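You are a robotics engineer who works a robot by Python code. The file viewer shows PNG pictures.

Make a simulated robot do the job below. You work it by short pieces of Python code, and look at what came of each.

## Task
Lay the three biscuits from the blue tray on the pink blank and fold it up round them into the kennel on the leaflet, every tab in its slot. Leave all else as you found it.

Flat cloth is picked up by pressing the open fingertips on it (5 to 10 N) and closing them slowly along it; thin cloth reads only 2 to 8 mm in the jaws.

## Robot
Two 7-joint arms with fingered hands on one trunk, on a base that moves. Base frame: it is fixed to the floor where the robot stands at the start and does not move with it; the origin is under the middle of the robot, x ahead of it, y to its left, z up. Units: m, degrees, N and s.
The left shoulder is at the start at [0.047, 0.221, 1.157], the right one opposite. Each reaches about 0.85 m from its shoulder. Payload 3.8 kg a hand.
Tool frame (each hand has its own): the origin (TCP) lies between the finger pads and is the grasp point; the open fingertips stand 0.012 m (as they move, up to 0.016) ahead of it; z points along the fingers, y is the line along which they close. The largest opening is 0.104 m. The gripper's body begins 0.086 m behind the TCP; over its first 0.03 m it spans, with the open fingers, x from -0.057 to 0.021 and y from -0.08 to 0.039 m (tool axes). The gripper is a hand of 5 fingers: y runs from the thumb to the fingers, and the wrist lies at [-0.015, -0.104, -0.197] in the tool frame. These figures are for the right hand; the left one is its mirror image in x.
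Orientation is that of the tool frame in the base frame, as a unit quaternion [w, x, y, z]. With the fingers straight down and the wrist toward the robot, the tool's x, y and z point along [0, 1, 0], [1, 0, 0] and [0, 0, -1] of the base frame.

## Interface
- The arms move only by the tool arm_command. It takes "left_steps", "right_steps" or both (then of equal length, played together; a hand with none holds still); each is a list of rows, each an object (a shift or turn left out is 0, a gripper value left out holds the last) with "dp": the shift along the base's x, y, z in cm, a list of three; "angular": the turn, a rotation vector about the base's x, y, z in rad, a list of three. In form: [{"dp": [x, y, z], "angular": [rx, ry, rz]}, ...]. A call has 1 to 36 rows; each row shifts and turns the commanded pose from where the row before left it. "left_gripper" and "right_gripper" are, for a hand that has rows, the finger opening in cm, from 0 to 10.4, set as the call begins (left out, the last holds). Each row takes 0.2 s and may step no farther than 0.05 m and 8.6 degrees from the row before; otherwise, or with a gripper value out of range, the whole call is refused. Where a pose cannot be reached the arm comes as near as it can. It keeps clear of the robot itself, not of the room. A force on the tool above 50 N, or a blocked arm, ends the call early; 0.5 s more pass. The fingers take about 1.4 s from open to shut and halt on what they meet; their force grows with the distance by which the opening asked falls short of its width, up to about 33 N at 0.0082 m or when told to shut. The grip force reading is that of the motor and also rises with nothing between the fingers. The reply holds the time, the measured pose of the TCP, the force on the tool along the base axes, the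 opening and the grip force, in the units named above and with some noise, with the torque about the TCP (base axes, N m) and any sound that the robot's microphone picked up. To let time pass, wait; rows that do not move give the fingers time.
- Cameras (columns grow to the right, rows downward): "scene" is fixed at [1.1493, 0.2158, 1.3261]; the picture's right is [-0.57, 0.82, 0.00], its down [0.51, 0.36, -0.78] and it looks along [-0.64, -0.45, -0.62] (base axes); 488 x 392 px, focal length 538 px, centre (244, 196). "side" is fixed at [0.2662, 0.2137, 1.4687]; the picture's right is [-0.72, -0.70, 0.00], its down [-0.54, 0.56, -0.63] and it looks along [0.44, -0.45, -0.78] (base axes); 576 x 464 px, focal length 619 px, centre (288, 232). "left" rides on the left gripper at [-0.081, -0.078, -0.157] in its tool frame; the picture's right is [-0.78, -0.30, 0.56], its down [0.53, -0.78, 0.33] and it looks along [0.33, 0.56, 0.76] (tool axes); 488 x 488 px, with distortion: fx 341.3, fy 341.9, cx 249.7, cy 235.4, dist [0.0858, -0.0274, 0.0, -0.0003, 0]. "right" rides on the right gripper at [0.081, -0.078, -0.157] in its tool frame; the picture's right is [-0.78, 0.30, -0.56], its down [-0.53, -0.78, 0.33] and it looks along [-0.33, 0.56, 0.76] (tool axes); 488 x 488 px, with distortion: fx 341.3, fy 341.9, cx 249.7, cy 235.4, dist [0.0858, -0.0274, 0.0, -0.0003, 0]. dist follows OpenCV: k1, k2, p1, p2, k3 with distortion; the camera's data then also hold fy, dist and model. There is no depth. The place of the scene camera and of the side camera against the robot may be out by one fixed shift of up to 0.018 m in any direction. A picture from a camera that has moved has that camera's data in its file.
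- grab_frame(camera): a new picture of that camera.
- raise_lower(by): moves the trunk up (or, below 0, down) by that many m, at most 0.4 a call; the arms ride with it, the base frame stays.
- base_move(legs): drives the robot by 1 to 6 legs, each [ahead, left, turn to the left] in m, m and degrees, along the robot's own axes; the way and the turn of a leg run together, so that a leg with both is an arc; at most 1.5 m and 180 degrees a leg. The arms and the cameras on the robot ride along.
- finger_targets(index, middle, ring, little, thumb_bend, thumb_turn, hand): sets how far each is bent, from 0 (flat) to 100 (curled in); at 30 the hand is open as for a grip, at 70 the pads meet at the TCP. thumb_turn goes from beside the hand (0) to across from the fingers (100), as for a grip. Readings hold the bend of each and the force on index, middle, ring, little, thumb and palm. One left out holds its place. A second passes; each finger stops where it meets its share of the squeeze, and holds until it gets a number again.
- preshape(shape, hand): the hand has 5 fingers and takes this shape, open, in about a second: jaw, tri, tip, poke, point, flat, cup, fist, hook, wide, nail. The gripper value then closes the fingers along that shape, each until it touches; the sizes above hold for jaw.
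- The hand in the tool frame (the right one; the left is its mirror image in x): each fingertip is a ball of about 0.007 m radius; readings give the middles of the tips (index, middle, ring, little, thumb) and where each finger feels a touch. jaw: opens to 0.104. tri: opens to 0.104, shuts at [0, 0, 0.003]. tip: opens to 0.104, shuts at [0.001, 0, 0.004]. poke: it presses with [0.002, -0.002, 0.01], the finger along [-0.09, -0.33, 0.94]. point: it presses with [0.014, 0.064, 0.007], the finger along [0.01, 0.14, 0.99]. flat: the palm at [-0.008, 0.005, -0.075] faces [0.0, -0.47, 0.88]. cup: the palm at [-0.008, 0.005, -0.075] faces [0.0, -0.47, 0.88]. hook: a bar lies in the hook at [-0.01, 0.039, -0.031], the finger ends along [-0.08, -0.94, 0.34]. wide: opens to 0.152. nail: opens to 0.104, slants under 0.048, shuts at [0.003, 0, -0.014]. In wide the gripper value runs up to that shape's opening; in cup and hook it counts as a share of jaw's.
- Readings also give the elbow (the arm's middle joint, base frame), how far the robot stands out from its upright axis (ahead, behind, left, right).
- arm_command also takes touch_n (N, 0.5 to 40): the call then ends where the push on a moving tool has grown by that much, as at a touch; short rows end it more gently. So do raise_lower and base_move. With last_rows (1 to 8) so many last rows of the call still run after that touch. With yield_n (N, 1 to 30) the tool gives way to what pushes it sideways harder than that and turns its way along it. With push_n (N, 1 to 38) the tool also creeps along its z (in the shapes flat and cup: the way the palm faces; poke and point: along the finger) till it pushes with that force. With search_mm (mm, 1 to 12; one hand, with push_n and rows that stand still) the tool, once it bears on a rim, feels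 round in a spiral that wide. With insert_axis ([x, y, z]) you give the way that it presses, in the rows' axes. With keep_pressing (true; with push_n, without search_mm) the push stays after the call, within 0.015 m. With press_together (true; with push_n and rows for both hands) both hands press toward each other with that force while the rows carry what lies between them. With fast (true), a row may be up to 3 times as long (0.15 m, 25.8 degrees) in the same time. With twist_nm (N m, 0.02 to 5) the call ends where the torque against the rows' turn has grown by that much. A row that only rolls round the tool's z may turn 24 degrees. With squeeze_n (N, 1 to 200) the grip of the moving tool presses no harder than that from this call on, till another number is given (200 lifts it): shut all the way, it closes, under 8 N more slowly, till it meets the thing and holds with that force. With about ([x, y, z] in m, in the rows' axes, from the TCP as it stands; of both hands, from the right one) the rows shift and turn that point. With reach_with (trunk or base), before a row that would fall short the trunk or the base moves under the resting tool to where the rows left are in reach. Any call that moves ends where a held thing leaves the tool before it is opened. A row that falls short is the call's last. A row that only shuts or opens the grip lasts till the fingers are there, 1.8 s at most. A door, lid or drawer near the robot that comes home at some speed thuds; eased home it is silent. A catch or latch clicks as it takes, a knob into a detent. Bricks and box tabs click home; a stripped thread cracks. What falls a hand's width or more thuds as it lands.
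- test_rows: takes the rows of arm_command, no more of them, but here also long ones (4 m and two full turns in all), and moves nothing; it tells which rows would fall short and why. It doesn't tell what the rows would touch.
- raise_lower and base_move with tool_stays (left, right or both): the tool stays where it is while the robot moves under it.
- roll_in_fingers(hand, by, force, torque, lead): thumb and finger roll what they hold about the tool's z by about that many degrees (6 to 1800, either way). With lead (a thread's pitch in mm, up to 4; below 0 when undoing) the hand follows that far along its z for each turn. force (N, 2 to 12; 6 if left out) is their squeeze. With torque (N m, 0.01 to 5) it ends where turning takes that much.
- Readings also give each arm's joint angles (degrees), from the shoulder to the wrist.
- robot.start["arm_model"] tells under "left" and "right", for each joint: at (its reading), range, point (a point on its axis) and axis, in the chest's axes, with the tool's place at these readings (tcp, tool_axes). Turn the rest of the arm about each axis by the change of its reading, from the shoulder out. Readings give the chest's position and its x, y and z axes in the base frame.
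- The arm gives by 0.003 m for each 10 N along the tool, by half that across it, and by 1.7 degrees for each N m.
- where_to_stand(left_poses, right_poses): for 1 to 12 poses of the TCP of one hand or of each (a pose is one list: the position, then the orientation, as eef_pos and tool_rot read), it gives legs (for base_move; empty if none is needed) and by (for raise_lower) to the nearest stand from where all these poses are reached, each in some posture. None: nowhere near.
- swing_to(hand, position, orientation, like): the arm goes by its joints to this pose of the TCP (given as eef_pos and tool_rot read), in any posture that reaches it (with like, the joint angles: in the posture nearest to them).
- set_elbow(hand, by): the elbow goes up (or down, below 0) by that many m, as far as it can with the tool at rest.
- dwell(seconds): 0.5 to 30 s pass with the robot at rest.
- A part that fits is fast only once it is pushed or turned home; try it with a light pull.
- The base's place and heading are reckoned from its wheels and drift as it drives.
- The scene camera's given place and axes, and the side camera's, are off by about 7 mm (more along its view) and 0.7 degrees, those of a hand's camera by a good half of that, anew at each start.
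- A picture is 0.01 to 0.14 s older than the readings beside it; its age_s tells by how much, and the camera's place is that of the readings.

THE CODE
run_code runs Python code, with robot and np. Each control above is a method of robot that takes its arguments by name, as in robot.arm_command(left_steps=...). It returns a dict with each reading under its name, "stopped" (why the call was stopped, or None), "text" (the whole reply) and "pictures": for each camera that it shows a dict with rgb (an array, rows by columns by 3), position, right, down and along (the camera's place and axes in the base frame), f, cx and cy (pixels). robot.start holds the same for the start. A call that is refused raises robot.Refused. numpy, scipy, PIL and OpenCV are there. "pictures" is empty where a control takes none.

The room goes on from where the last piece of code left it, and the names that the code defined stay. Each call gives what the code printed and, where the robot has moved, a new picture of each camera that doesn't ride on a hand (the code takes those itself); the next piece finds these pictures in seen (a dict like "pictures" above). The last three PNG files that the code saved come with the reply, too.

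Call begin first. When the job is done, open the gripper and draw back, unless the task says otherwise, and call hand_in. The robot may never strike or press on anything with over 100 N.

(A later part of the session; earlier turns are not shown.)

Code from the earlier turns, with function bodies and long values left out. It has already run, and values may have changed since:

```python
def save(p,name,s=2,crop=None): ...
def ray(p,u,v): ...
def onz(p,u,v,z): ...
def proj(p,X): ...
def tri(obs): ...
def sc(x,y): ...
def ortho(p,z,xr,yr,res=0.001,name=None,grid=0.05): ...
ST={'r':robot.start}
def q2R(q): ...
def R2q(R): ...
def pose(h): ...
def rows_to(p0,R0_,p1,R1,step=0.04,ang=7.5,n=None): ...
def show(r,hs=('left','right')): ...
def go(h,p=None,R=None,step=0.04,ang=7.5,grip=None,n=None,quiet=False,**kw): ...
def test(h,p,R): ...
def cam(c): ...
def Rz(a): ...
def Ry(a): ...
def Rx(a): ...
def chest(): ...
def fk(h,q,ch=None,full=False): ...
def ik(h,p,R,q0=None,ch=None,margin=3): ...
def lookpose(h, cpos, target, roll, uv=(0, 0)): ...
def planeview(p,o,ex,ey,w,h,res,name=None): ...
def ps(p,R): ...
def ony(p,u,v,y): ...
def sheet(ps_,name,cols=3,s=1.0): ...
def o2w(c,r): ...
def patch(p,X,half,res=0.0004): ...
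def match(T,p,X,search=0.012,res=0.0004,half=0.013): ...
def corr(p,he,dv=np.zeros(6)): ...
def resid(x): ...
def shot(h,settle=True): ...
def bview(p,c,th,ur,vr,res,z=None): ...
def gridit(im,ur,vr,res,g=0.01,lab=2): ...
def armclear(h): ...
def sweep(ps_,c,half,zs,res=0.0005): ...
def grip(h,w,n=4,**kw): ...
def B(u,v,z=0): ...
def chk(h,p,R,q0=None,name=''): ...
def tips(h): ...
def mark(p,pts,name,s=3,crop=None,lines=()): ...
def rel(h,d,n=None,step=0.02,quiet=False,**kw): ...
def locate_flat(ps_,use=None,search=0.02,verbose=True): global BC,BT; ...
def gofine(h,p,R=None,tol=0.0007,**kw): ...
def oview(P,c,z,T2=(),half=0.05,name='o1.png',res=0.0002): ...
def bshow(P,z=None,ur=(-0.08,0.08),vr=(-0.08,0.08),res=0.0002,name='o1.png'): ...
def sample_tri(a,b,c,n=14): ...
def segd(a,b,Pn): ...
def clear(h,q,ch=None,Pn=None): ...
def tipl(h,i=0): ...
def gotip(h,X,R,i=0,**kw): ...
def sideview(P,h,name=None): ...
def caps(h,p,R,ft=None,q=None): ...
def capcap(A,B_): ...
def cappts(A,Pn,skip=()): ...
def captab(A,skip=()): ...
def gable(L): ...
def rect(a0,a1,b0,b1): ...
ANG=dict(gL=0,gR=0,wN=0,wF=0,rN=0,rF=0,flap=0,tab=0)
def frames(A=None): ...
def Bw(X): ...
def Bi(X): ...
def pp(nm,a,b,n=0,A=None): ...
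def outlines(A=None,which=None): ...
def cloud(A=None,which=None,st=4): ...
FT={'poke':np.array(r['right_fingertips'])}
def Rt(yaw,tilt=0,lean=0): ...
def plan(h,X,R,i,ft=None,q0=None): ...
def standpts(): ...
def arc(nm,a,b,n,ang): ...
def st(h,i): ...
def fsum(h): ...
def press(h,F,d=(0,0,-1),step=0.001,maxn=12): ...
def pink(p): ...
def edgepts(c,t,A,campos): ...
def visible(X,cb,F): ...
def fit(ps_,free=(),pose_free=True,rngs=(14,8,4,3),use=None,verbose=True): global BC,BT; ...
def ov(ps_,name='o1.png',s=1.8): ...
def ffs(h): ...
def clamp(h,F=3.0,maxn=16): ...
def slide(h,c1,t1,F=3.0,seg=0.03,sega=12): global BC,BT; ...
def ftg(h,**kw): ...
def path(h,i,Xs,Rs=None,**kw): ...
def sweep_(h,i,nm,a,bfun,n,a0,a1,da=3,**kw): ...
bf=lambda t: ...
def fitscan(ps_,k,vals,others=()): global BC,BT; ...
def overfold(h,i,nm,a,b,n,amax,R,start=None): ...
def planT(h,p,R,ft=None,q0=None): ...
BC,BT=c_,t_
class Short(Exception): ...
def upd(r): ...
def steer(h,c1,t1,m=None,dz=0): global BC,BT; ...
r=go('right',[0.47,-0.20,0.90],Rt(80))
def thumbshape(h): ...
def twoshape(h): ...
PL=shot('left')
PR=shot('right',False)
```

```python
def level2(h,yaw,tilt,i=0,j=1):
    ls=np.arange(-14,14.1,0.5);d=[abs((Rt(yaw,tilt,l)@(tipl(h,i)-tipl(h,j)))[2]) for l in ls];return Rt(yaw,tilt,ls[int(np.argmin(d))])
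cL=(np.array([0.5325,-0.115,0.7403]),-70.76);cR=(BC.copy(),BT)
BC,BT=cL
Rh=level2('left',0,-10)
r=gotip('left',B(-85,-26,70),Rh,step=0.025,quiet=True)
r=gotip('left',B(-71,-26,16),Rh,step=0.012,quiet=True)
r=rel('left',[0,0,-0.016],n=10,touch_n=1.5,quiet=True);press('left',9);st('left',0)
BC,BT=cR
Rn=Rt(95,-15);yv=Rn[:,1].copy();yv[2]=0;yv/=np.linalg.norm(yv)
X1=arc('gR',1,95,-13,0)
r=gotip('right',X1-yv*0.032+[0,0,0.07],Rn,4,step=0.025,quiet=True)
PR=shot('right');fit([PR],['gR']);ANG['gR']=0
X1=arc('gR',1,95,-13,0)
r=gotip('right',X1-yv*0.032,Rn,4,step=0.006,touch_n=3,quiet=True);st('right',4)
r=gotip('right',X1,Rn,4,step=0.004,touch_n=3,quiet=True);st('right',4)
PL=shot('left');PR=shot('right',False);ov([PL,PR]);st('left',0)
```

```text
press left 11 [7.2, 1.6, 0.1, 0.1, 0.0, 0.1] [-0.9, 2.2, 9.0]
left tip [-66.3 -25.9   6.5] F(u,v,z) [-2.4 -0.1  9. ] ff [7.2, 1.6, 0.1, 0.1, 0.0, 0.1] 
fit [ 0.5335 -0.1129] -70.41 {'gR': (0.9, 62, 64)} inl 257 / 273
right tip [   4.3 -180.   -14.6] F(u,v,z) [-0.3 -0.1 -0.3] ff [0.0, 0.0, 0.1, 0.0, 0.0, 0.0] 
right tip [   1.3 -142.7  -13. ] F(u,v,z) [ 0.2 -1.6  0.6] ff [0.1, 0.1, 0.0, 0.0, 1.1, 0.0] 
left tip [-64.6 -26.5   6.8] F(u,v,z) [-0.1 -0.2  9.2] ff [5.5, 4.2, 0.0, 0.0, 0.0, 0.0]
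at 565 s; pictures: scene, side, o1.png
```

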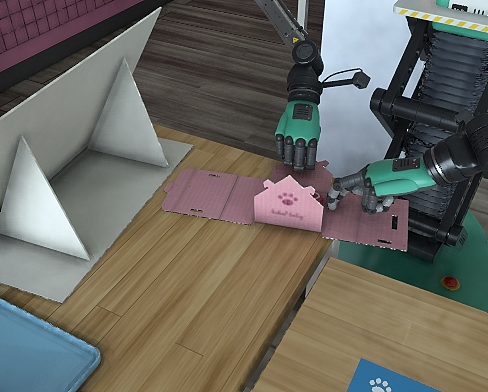

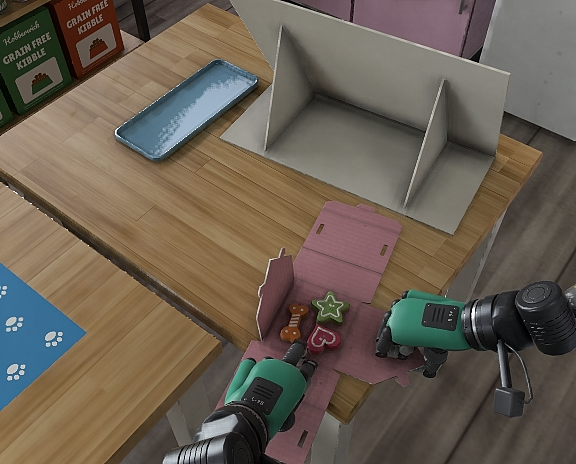

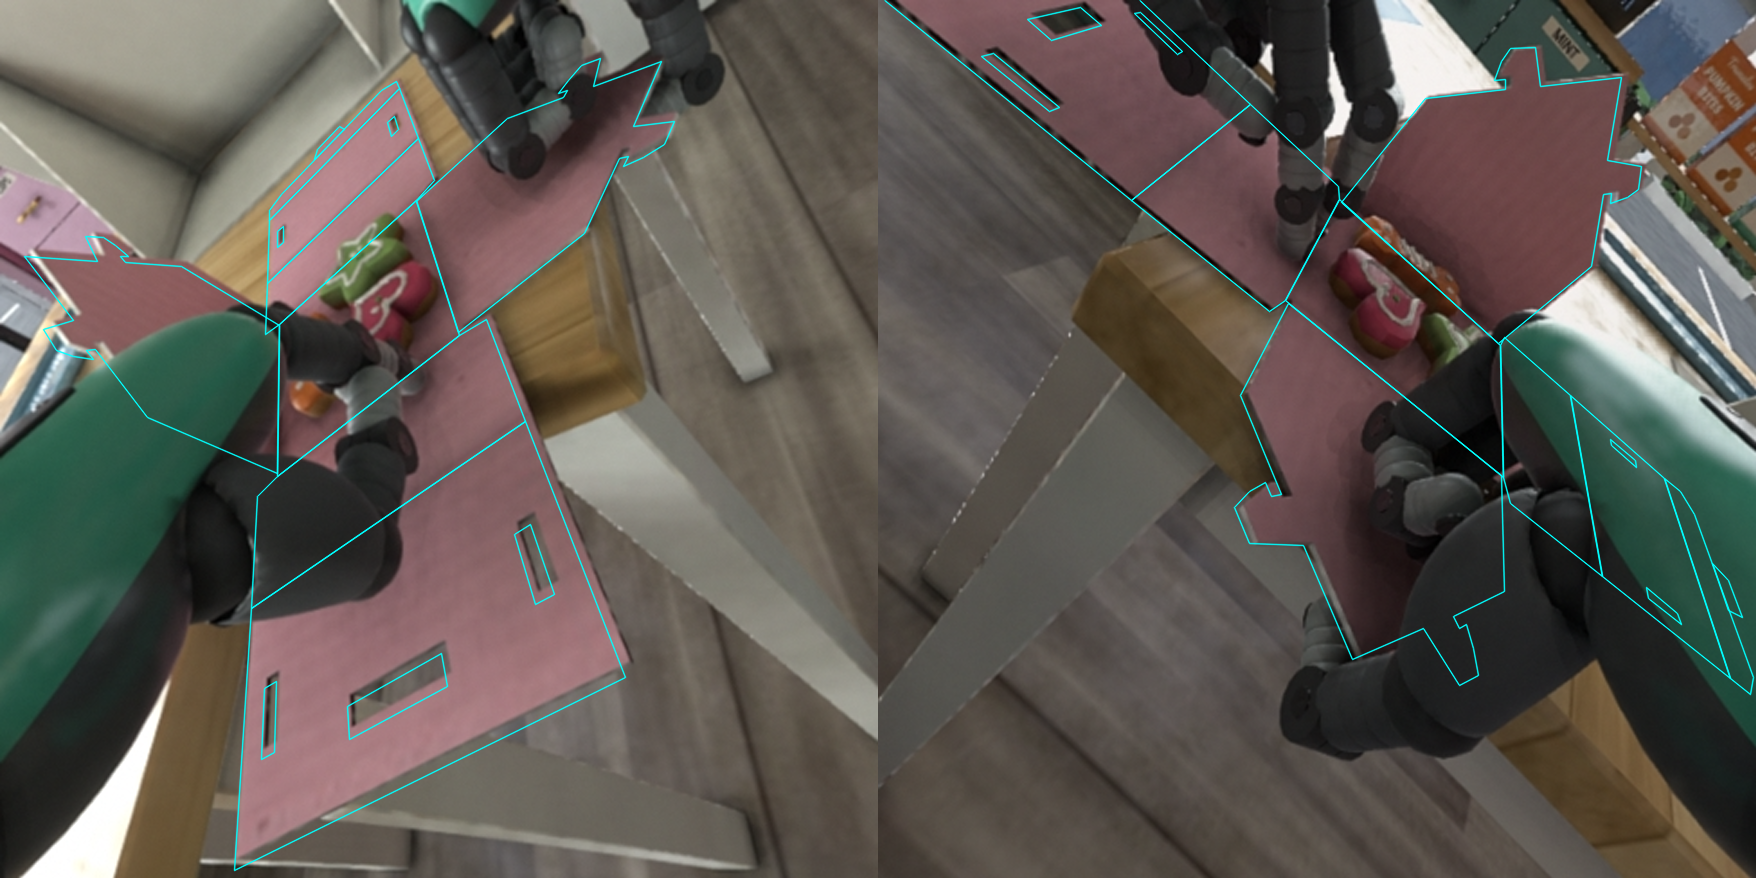

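```python
r=rel('right',-yv*0.003,n=1,quiet=True)
tl=lambda t:np.interp(t,[0,45,90,130],[-15,-18,-25,-33])
def sweepR(h,i,nm,a,b,n,a0,a1,Rf,da=3,**kw):
    k=max(1,int(np.ceil(abs(a1-a0)/da)));ts=np.linspace(a0,a1,k+1)[1:]
    return path(h,i,[arc(nm,a,b,n,t) for t in ts],[Rf(t) for t in ts],**kw)
def reached(h,i,nm,n):
    X=Bi(tips(h)[i]);sg=1 if nm=='gL' else -1;rr=np.hypot(X[1]*sg-50,X[2]+0.7)
    return round(np.degrees(np.arctan2(X[2]+0.7,X[1]*sg-50)-np.arcsin(n/rr)),1)
Rf=lambda t:Rt(95,tl(t))
for a0,a1 in ((0,15),(15,40),(40,70),(70,95),(95,120)):
    r=sweepR('right',4,'gR',1,97,-9,a0,a1,Rf,touch_n=4);print(reached('right',4,'gR',-9),end=' ');st('right',4)
    if r.get('stopped'):break
Pa=shot('left');ANG['gR']=120
r=sweepR('right',4,'gR',1,97,-9,120,72,Rf,da=5)
r=gotip('right',B(20,-150,130),Rt(95,-10),4,quiet=True)
PR=shot('right');PL=shot('left',False);fitscan([PR],'gR',[76,82,88],['gL']);ov([PL,PR]);mark(Pa,[],'l.png',1.5);
```

```text
14.3 right tip [   1.8 -146.4   14.5] F(u,v,z) [ 0.3 -0.7 -0.4] ff [0.0, 0.0, 0.0, 0.1, 0.7, 0.1] 
41.3 right tip [  -1.3 -128.7   56.4] F(u,v,z) [ 0.4 -0.  -1.5] ff [0.0, 0.1, 0.0, 0.0, 0.8, 0.1] 
69.3 right tip [  3.3 -93.6  89.2] F(u,v,z) [ 0.1 -0.3 -0.4] ff [0.1, 0.1, 0.1, 0.1, 0.6, 0.0] 
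95.1 right tip [  1.5 -50.3  97.6] F(u,v,z) [-0.1 -0.1  0.2] ff [0.0, 0.1, 0.0, 0.0, 0.6, 0.1] 
121.2 right tip [-0.5 -7.4 86.8] F(u,v,z) [ 0.  -1.1  0.7] ff [0.1, 0.1, 0.0, 0.1, 0.8, 0.0] 
fit [ 0.5319 -0.1147] -70.15 {'gR': (82.0, 75, 78), 'gL': (84.2, 78, 80)} inl 232 / 243
at 581 s; pictures: scene, side, o1.png, l.png
```

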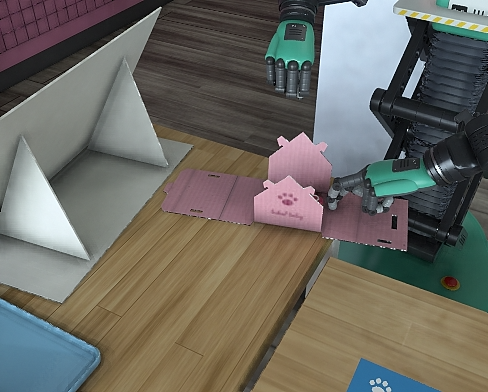

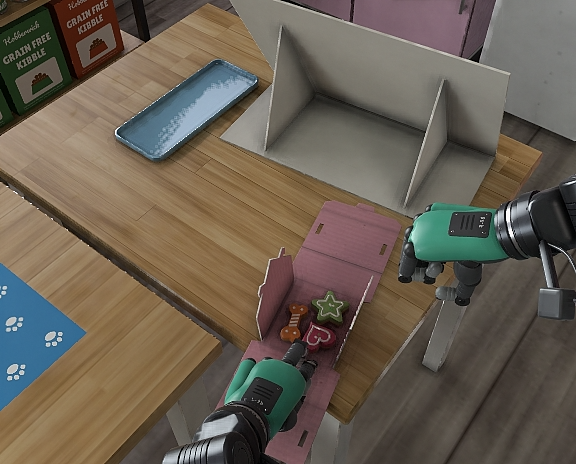

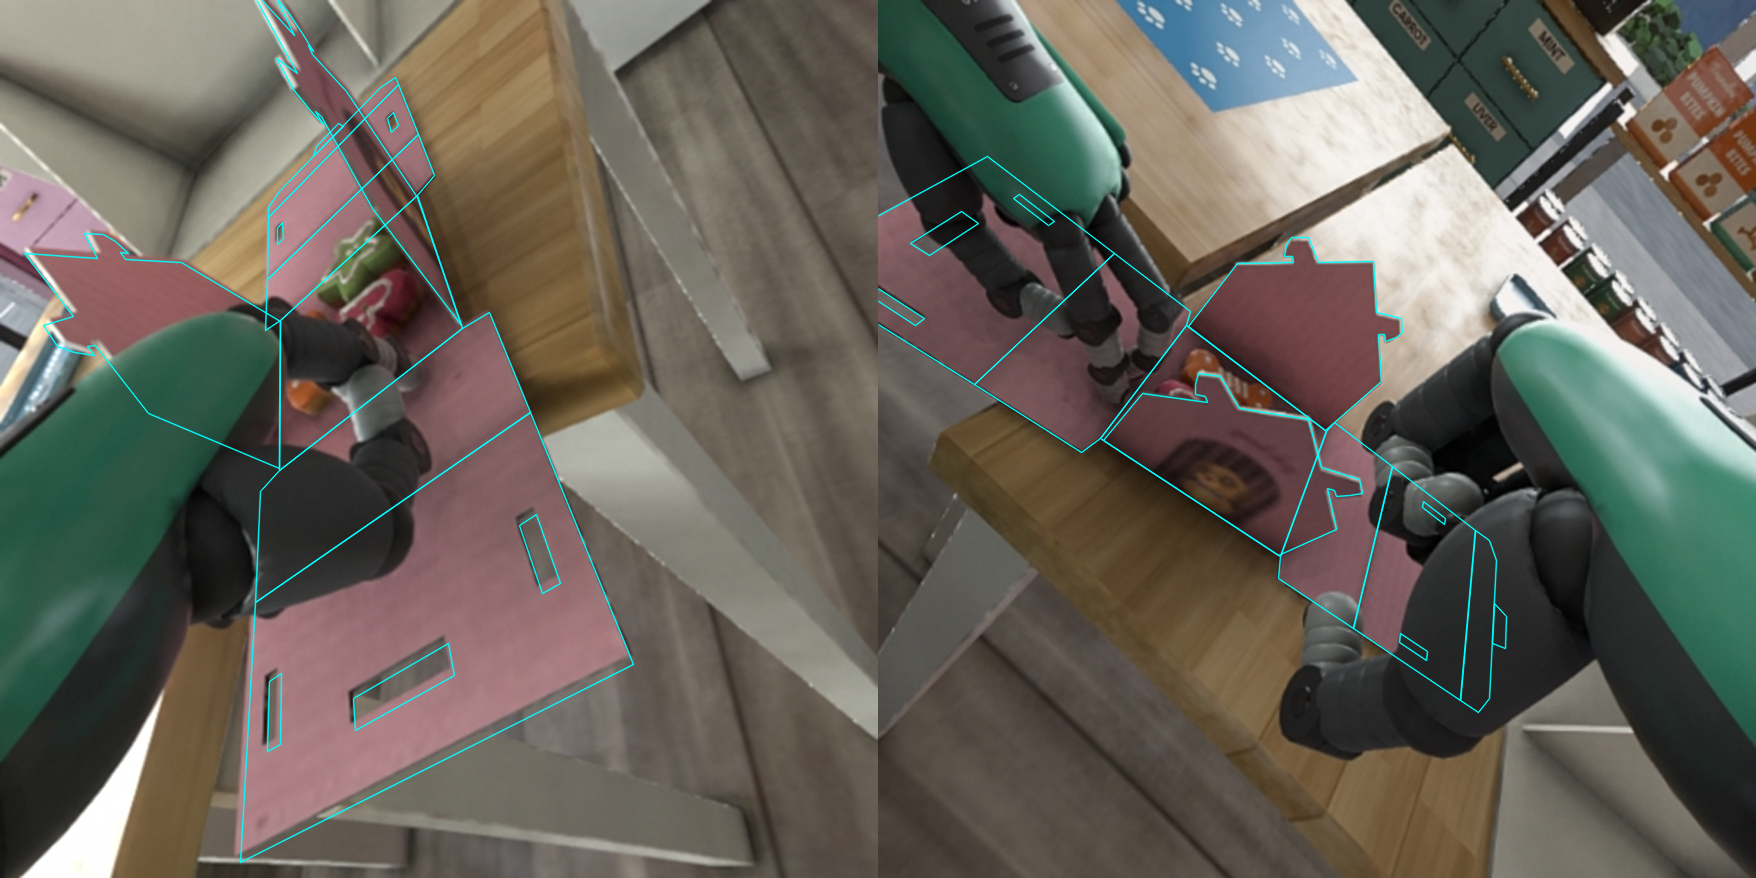

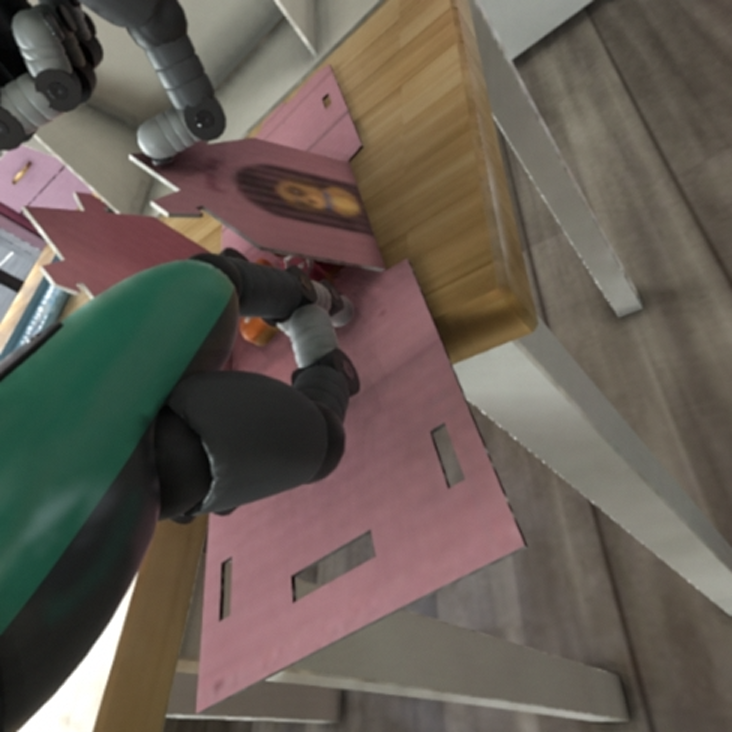

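```python
def overR(amax,start=72):
    gotip('right',arc('gR',1,97,-9,start),Rf(start),4,step=0.012,quiet=True,touch_n=4)
    sweepR('right',4,'gR',1,97,-9,start,amax,Rf,touch_n=4);print(reached('right',4,'gR',-9),end=' ');st('right',4)
    sweepR('right',4,'gR',1,97,-9,amax,78,Rf,da=5)
    gotip('right',B(20,-150,130),Rt(95,-10),4,quiet=True)
overR(130)
PR=shot('right');PL=shot('left',False);fitscan([PR],'gR',[85,89,93],['gL'])
r=gotip('right',B(90,-30,170),Rt(95,15),4,quiet=True)
PR2=shot('right');fit([PR2],['gR','gL']);ov([PR,PR2]);bshow(PR2,0.752,name='o2.png');
```

```text
128.5 right tip [ 0.4  2.  79.3] F(u,v,z) [ 0.7 -0.6  0.9] ff [0.0, 0.0, 0.1, 0.0, 0.7, 0.0] 
fit [ 0.5333 -0.1126] -69.96 {'gR': (89.9, 67, 73), 'gL': (84.3, 75, 80)} inl 228 / 244
fit [ 0.5326 -0.1148] -70.22 {'gR': (89.9, 0, 0), 'gL': (85.0, 71, 74)} inl 206 / 218
at 595 s; pictures: scene, side, o1.png, o2.png
```

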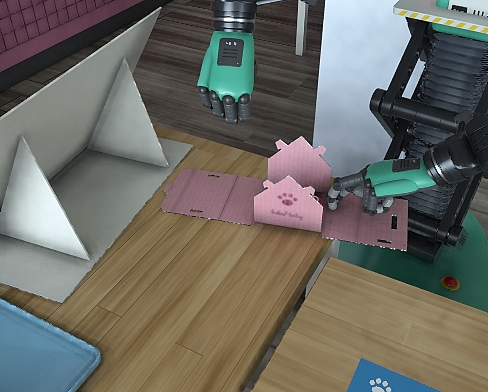

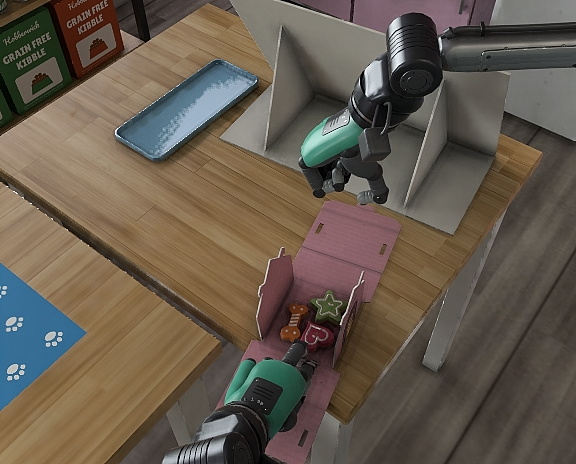

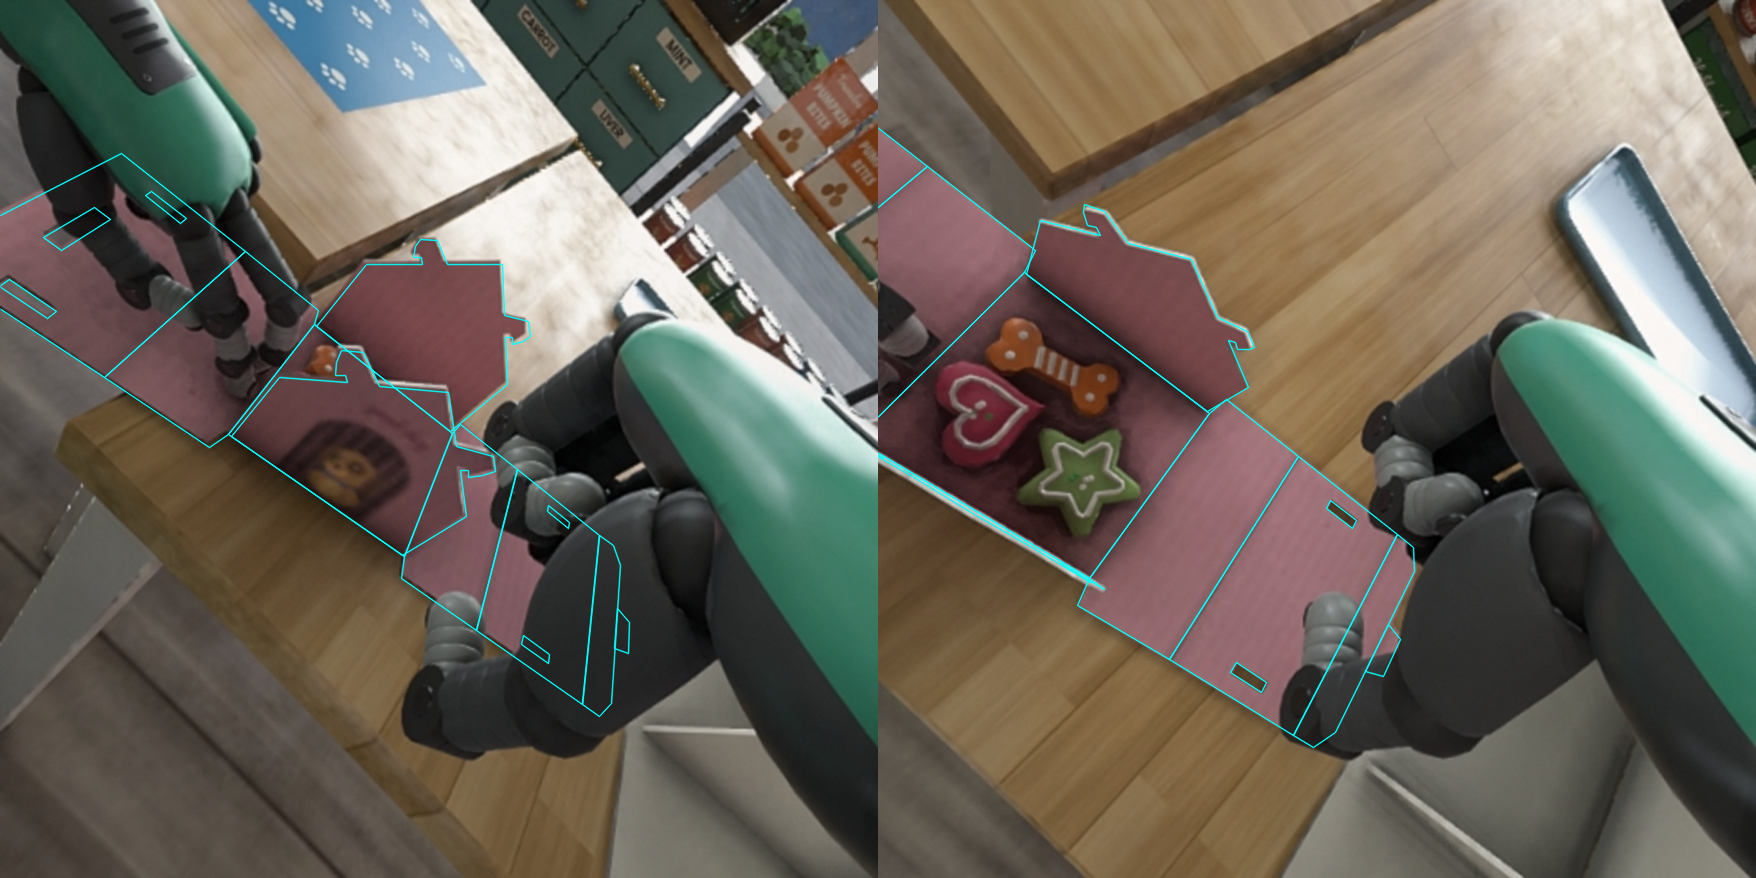

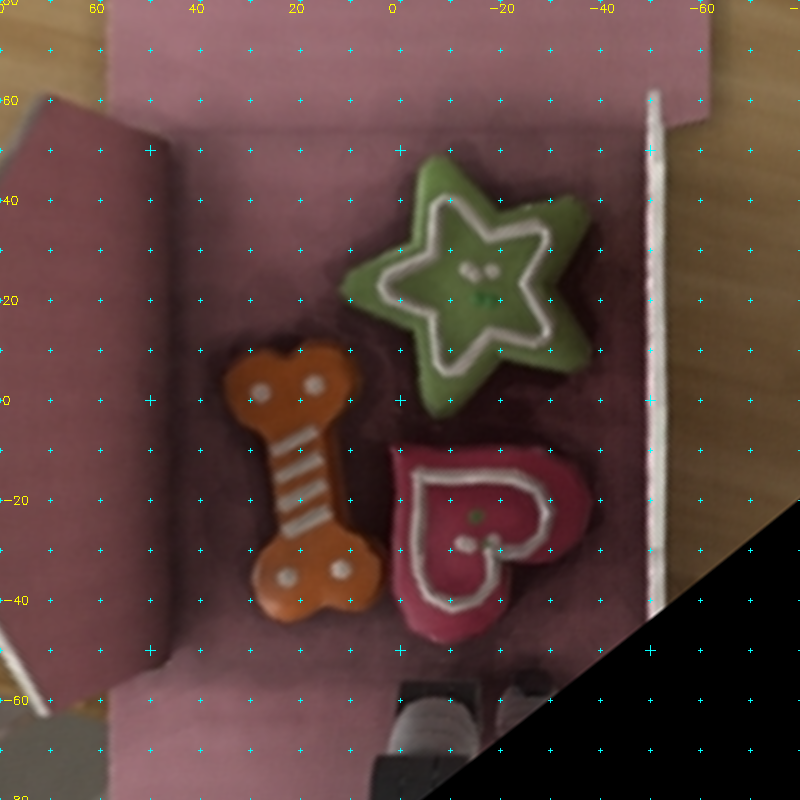

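```python
r=gotip('right',B(40,0,190),Rt(95,15),4,quiet=True)
r=upd(robot.preshape(shape='point',hand='right'));upd(robot.dwell(seconds=1));print(np.array(ST['r']['right_fingertips']).round(3).tolist())
Rq=Rt(95,28)
H=dict(C=caps('left',*pose('left')))
for ang in (80,100,128):
    L_=plan('right',arc('gL',0,96,-8.5,ang),Rq,0)
    print(ang,L_['e'],L_['q'].round(0),capcap(L_['C'],H['C']),cappts(L_['C'],cloud({'gL':ang},['gL']),('index',)),cappts(L_['C'],cloud(None,['gR'])),cappts(L_['C'],standpts()))
```

```text
[[0.014, 0.062, -0.0], [-0.01, -0.007, -0.058], [-0.025, -0.01, -0.063], [-0.037, -0.01, -0.067], [0.017, 0.031, -0.026]]
80 0.0 [ 90.  22. -91.  63.  83. -75.  16.] (0.102, 'index', 'middlep') (0.018, 'thumb') (0.088, 'thumbbase') (0.128, 'elbow')
100 0.0 [ 91.  29. -92.  76.  82. -75.  22.] (0.082, 'index', 'middlep') (0.02, 'thumb') (0.066, 'thumbp') (0.123, 'elbow')
128 0.0 [ 90.  37. -94.  88.  80. -73.  28.] (0.061, 'index', 'middlep') (0.026, 'thumb') (0.024, 'thumb') (0.123, 'elbow')
at 598 s; pictures: scene, side
```

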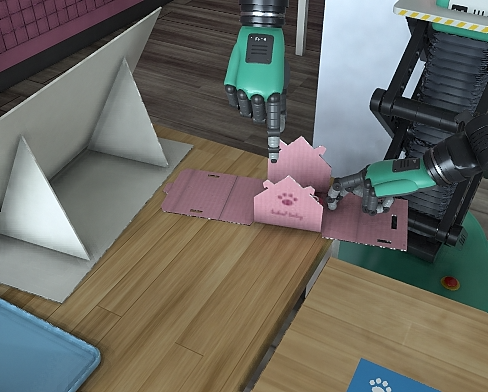

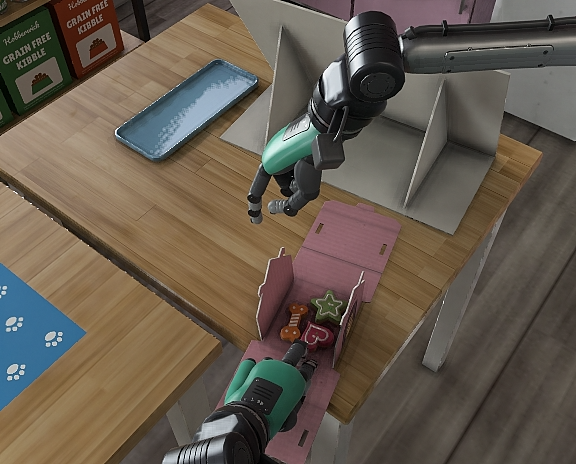

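```python
gotip('right',arc('gL',0,96,-8.5,76)+[0,0,0.045],Rq,0,quiet=True)
gotip('right',arc('gL',0,96,-8.5,76),Rq,0,step=0.01,quiet=True,touch_n=3)
def trimL(amax):
    sweep_('right',0,'gL',0,lambda t:96,-8.5,76,amax,touch_n=4);print(reached('right',0,'gL',-8.5),end=' ');st('right',0)
    sweep_('right',0,'gL',0,lambda t:96,-8.5,amax,76,da=4)
    PR=shot('right');PL=shot('left',False);fit([PR],['gL','gR']);return PL,PR
PR=shot('right');fit([PR],['gL','gR'])
PL,PR=trimL(100)
PL,PR=trimL(115);ov([PL,PR])
```

```text
fit [ 0.5323 -0.1148] -70.25 {'gL': (84.9, 42, 43), 'gR': (90.0, 75, 80)} inl 262 / 285
99.0 right tip [ 1.3 43.3 95.9] F(u,v,z) [ 0.5  0.1 -0.6] ff [0.2, 0.0, 0.0, 0.1, 0.0, 0.0] 
fit [ 0.5319 -0.1143] -70.3 {'gL': (89.0, 39, 41), 'gR': (89.9, 73, 82)} inl 261 / 283
113.8 right tip [-1.6 18.7 91.3] F(u,v,z) [-0.2 -0.   0. ] ff [0.3, 0.0, 0.0, 0.1, 0.0, 0.0] 
fit [ 0.5332 -0.1151] -70.26 {'gL': (89.0, 40, 41), 'gR': (89.9, 74, 81)} inl 263 / 282
at 612 s; pictures: scene, side, o1.png
```

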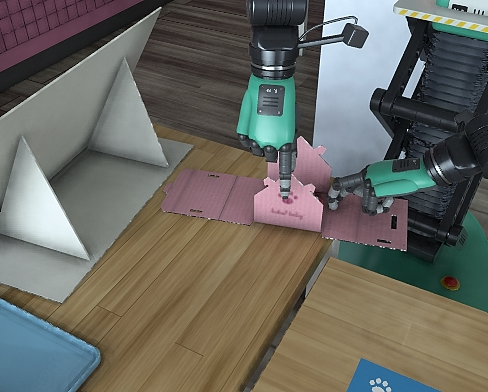

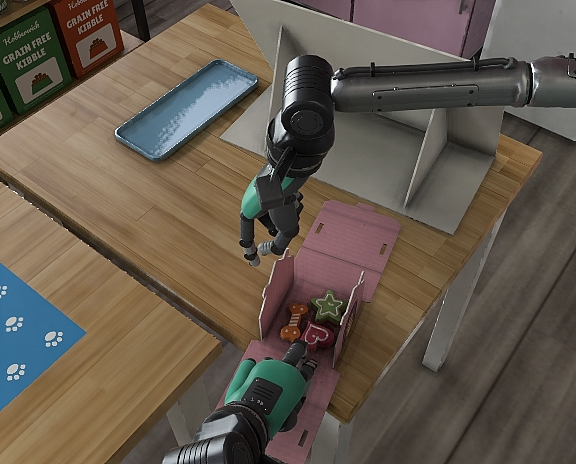

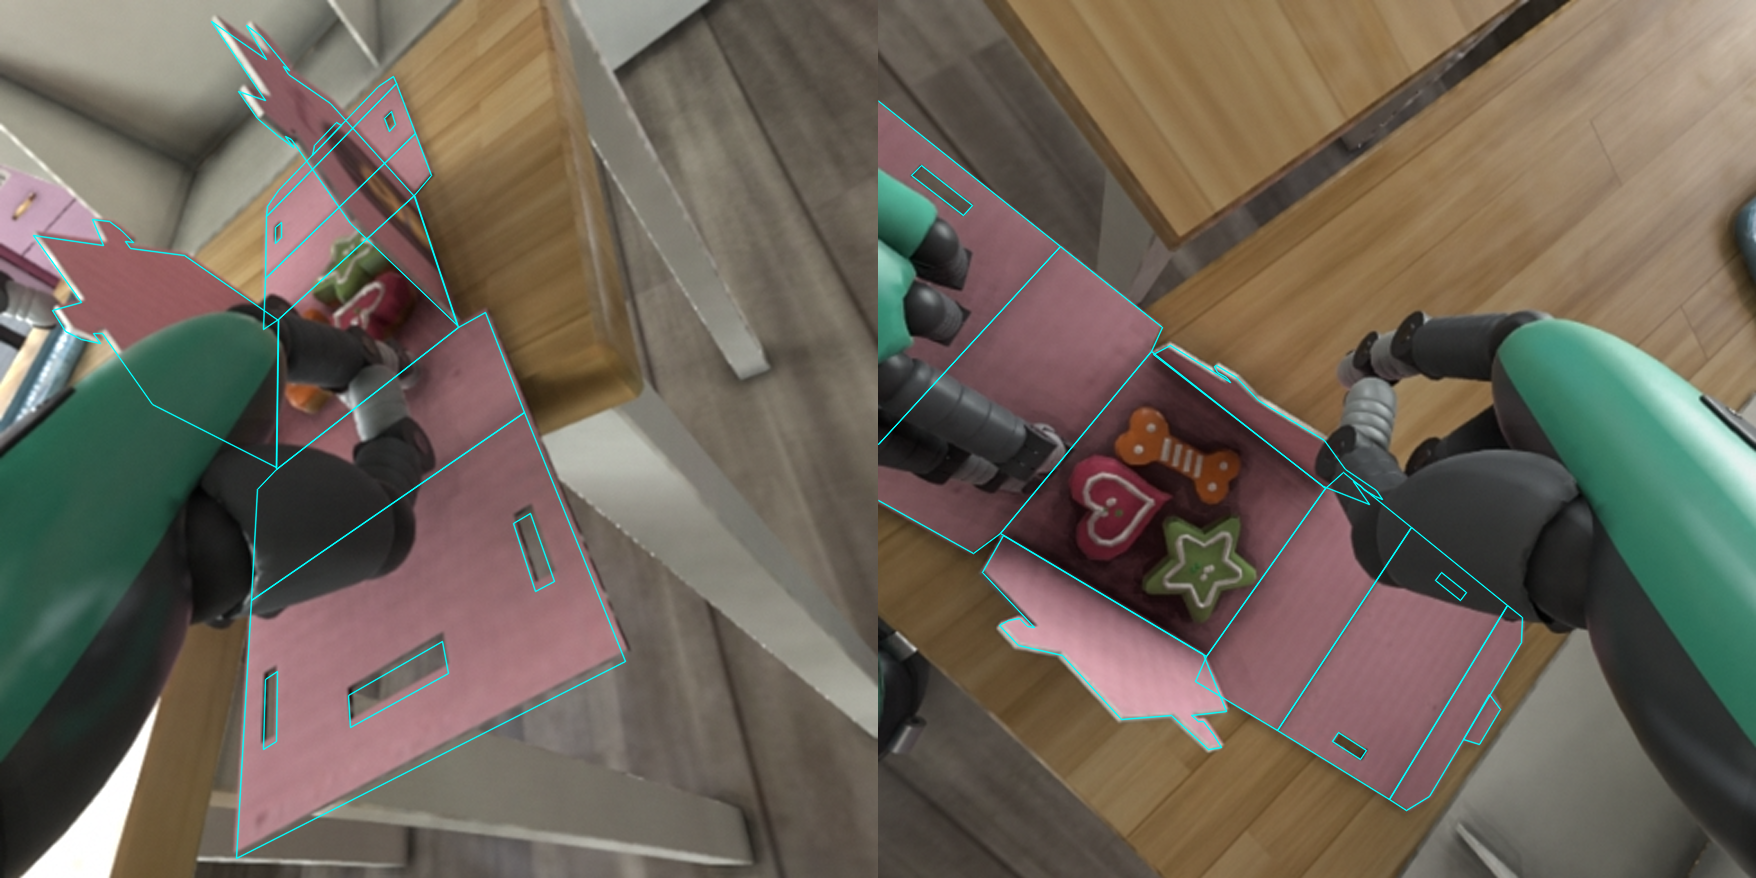

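```python
PL,PR=trimL(129.5);ov([PL,PR])
```

```text
129.7 right tip [-1.9 -4.7 78.6] F(u,v,z) [-0.2  1.2  0.5] ff [0.5, 0.1, 0.1, 0.1, 0.0, 0.0] 
fit [ 0.5318 -0.1147] -70.41 {'gL': (93.2, 23, 25), 'gR': (89.6, 63, 79)} inl 207 / 264
at 620 s; pictures: scene, side, o1.png
```

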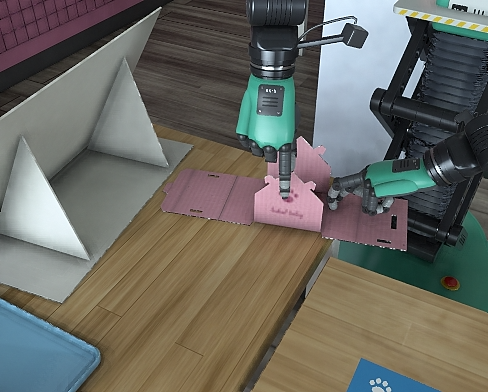

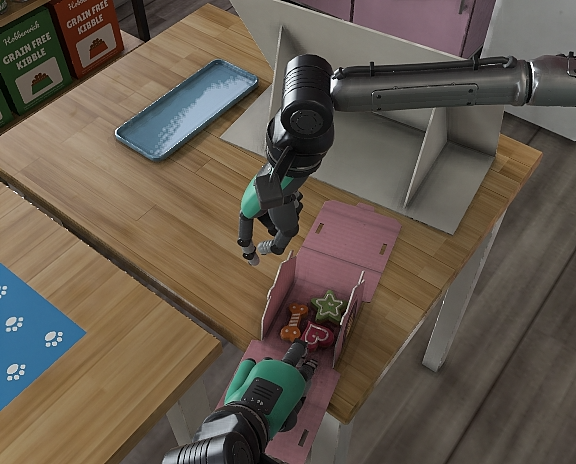

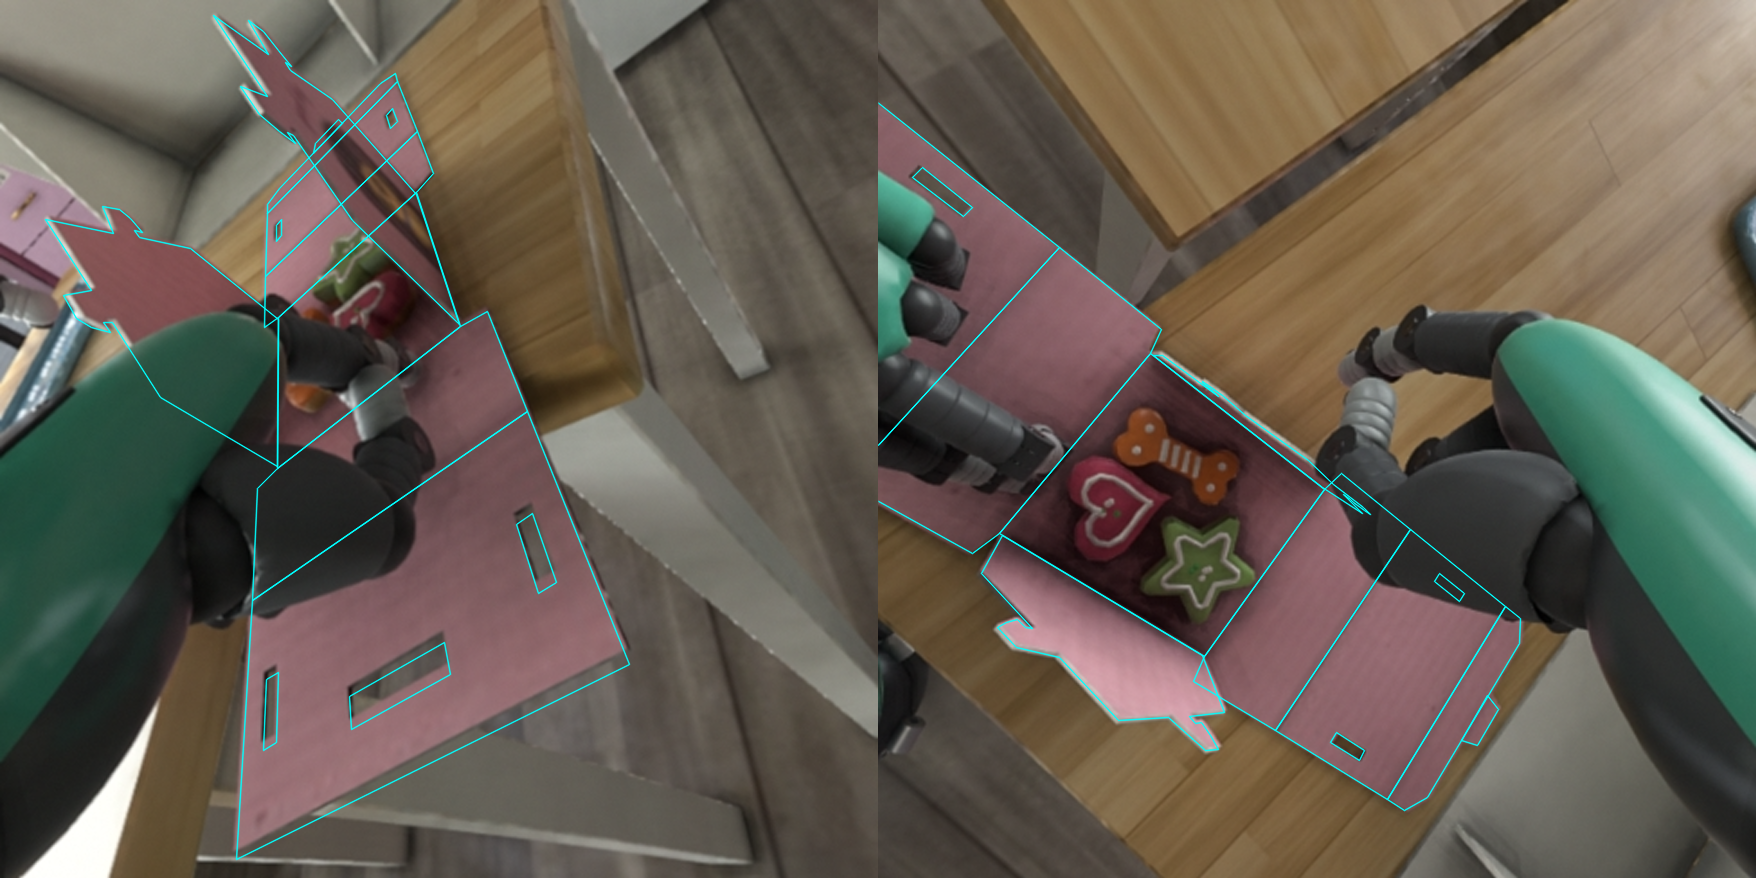

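```python
def meas(h,free,**kw):
    p=shot(h,False);fit([p],free,rngs=(8,4,3),**kw);return p
r=rel('right',[0,0,0.04],n=4,quiet=True)
Rq2=Rt(95,8)
gotip('right',B(0,22,135),Rq2,0,quiet=True)
gotip('right',B(0,30,96),Rq2,0,step=0.008,quiet=True,touch_n=2);st('right',0)
cR=(BC.copy(),BT);vdir=Rz(BT)@np.array([0,1,0.])
PL=meas('left',['gL','gR','wN']);g0=ANG['gL']
for k in range(20):
    rel('right',vdir*(0.0015 if k<3 else 0.0007),n=1,quiet=True);PL=meas('left',['gL','gR','wN'],verbose=False);print(k,round(ANG['gL'],2),round(ANG['gR'],2))
    if ANG['gL']<90.45:break
rel('right',-vdir*0.012,n=4,quiet=True);rel('right',[0,0,0.05],n=4,quiet=True)
PL=meas('left',['gL','gR','wN']);ANG['wN']=0
gotip('right',B(60,-20,190),Rt(95,0),0,quiet=True);PR=shot('right');fit([PR],['gL','gR']);ov([PL,PR])
```

```text
right tip [-1.7 30.7 95.4] F(u,v,z) [-0.5  0.1 -0.3] ff [0.0, 0.0, 0.0, 0.0, 0.0, 0.0] 
fit [ 0.5324 -0.1162] -69.9 {'gL': (93.3, 37, 40), 'gR': (89.6, 64, 65), 'wN': (1.2, 18, 18)} inl 375 / 383
0 93.36 89.63
1 93.33 89.64
2 93.34 89.65
3 93.34 89.64
4 93.34 89.62
5 93.24 89.64
6 92.63 89.64
7 92.16 89.64
8 92.13 89.64
9 91.3 89.63
10 90.88 89.64
11 90.82 89.64
12 90.25 89.63
fit [ 0.5324 -0.1163] -69.88 {'gL': (90.3, 48, 48), 'gR': (89.6, 67, 67), 'wN': (1.1, 18, 18)} inl 389 / 391
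fit [ 0.5329 -0.1141] -70.18 {'gL': (90.2, 67, 67), 'gR': (89.6, 60, 64)} inl 278 / 284
at 634 s; pictures: scene, side, o1.png
```

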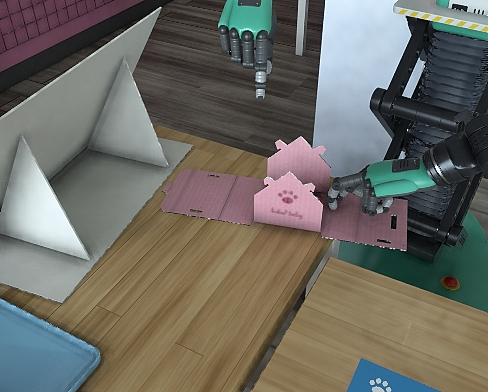

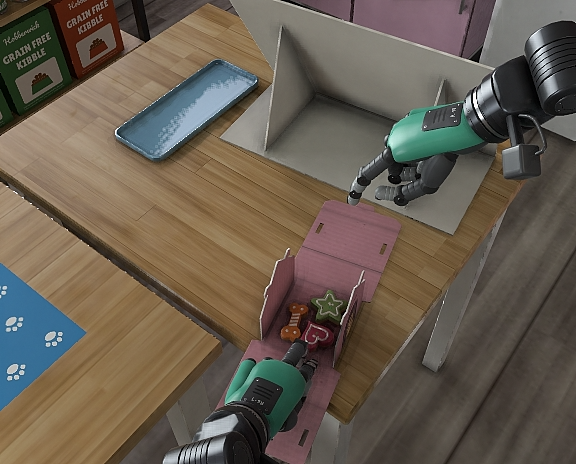

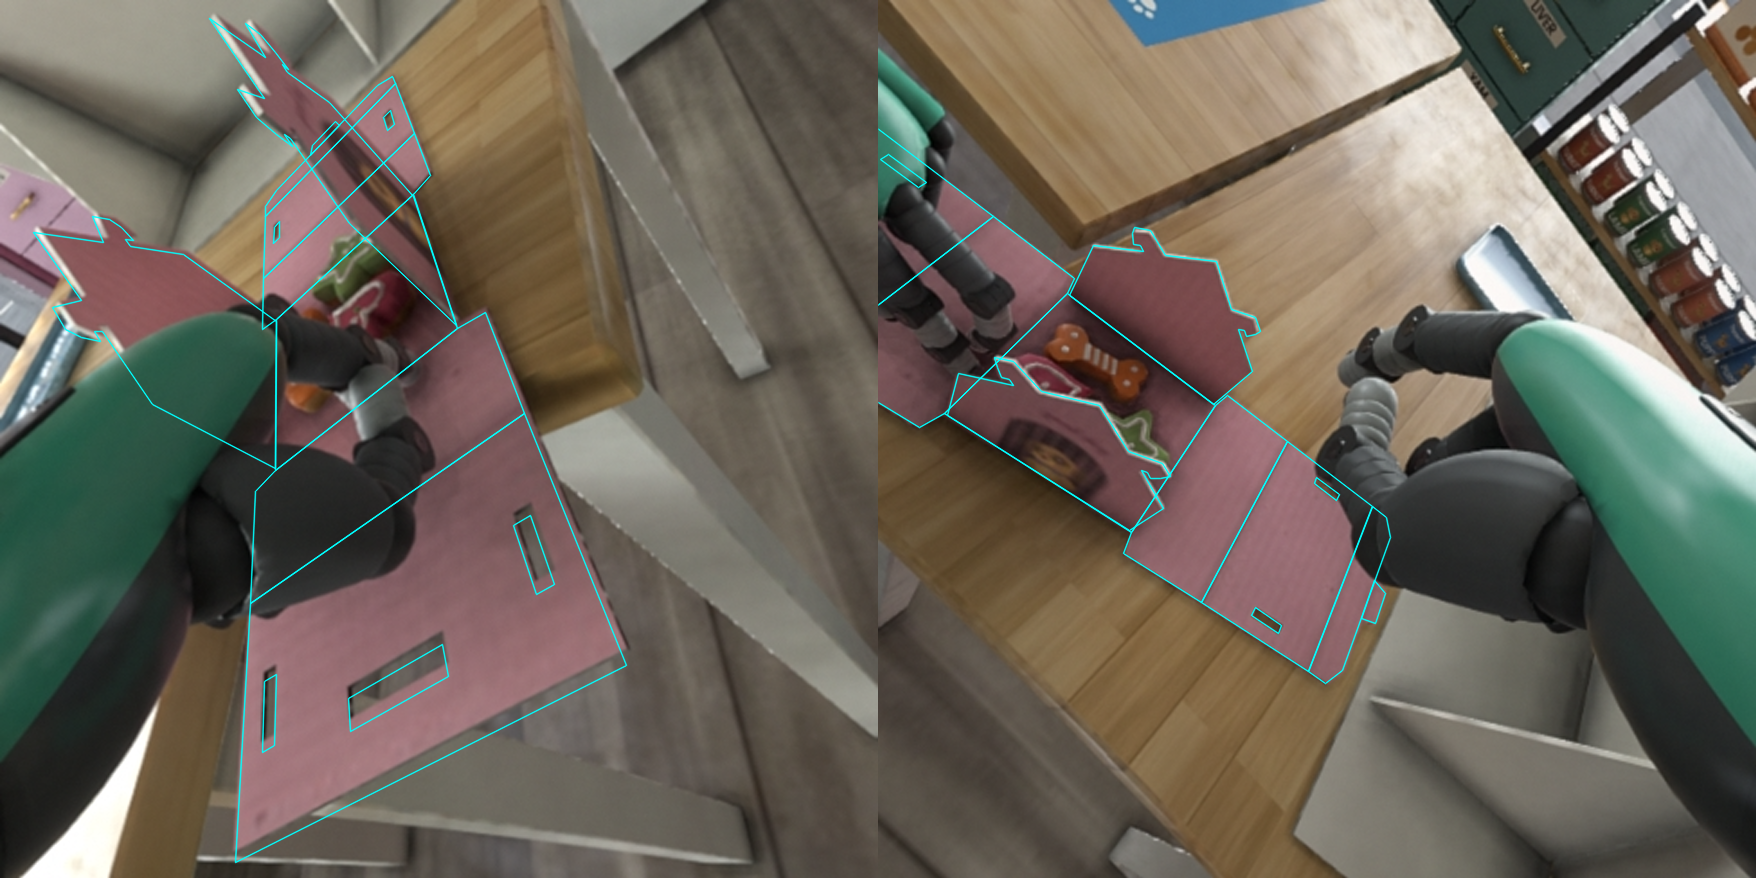

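```python
cR=(BC.copy(),BT)
r=rel('left',[0,0,0.006],n=4,quiet=True);r=rel('left',Rz(BT)@np.array([-0.06,0,0.07]),n=5,quiet=True)
r=rel('left',Rz(BT)@np.array([-0.04,0.02,0.05]),n=3,quiet=True)
thumbshape('left');FT['thumbL']=np.array(ST['r']['left_fingertips'])
for yaw,tilt in ((135,5),(145,5),(135,-5),(125,5)):
    H=plan('right',B(30,30,7),Rt(yaw,tilt),0)
    print(yaw,tilt,H['e'],H['q'].round(0),cappts(H['C'],standpts()),cappts(H['C'],cloud(None,['gL'])),cappts(H['C'],cloud(None,['gR'])),cappts(H['C'],cloud({'wN':90,'rN':46},['rN'])),captab(H['C'],('index','indexp')))
H=plan('right',B(30,30,7),Rt(135,0),0)
def roofpt(s,a,b,n,w,r_): return Bw(pp('r'+s,a,b,n,{'w'+s:w,'r'+s:r_}))
for w in (0,30,60,85):
    L_=plan('left',roofpt('N',30,64,-9,w,0),Rt(0,-15),4)
    print(w,L_['e'],L_['q'].round(0),capcap(L_['C'],H['C']),cappts(L_['C'],cloud({'wN':w},['rN']),('thumb',)),cappts(L_['C'],cloud(None,['gL','gR'])))
```

```text
left [98.0, 100.0, 100.0, 100.0, 43.0, 100.0] [[-0.005, -0.009, -0.054], [0.008, -0.007, -0.058], [0.025, -0.01, -0.062], [0.036, -0.01, -0.068], [-0.002, -0.028, -0.015]]
135 5 0.0 [ 69.  38. -79.  67.  96. -51. -48.] (0.067, 'fore') (0.005, 'indexp') (0.035, 'thumbp') (0.043, 'knuck') (0.029, 'thumb')
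145 5 0.0 [ 73.  33. -82.  56. 106. -56. -65.] (0.06, 'fore') (0.005, 'indexp') (0.045, 'thumbp') (0.045, 'knuck') (0.029, 'thumb')
135 -5 0.0 [ 64.  41. -76.  66. 108. -45. -61.] (0.065, 'fore') (0.01, 'indexp') (0.035, 'thumbp') (0.054, 'knuck') (0.023, 'thumb')
125 5 0.0 [ 71.  42. -85.  75.  90. -44. -29.] (0.077, 'fore') (0.005, 'indexp') (0.023, 'thumbp') (0.04, 'knuck') (0.029, 'thumb')
0 0.0 [ 51.  36. -67.  75. 103. -37. -62.] (0.137, 'middlep', 'indexp') (0.004, 'thumbp') (0.064, 'middlep')
30 0.0 [ 58.  40. -69.  83.  99. -39. -50.] (0.128, 'index', 'indexp') (0.008, 'thumbbase') (0.057, 'middle')
60 0.0 [ 64.  36. -71.  84.  94. -41. -40.] (0.113, 'index', 'indexp') (0.011, 'thumbbase') (0.046, 'middle')
85 0.0 [ 68.  28. -72.  78.  92. -42. -36.] (0.082, 'index', 'knuck') (0.01, 'index') (0.041, 'middle')
at 644 s; pictures: scene, side
```

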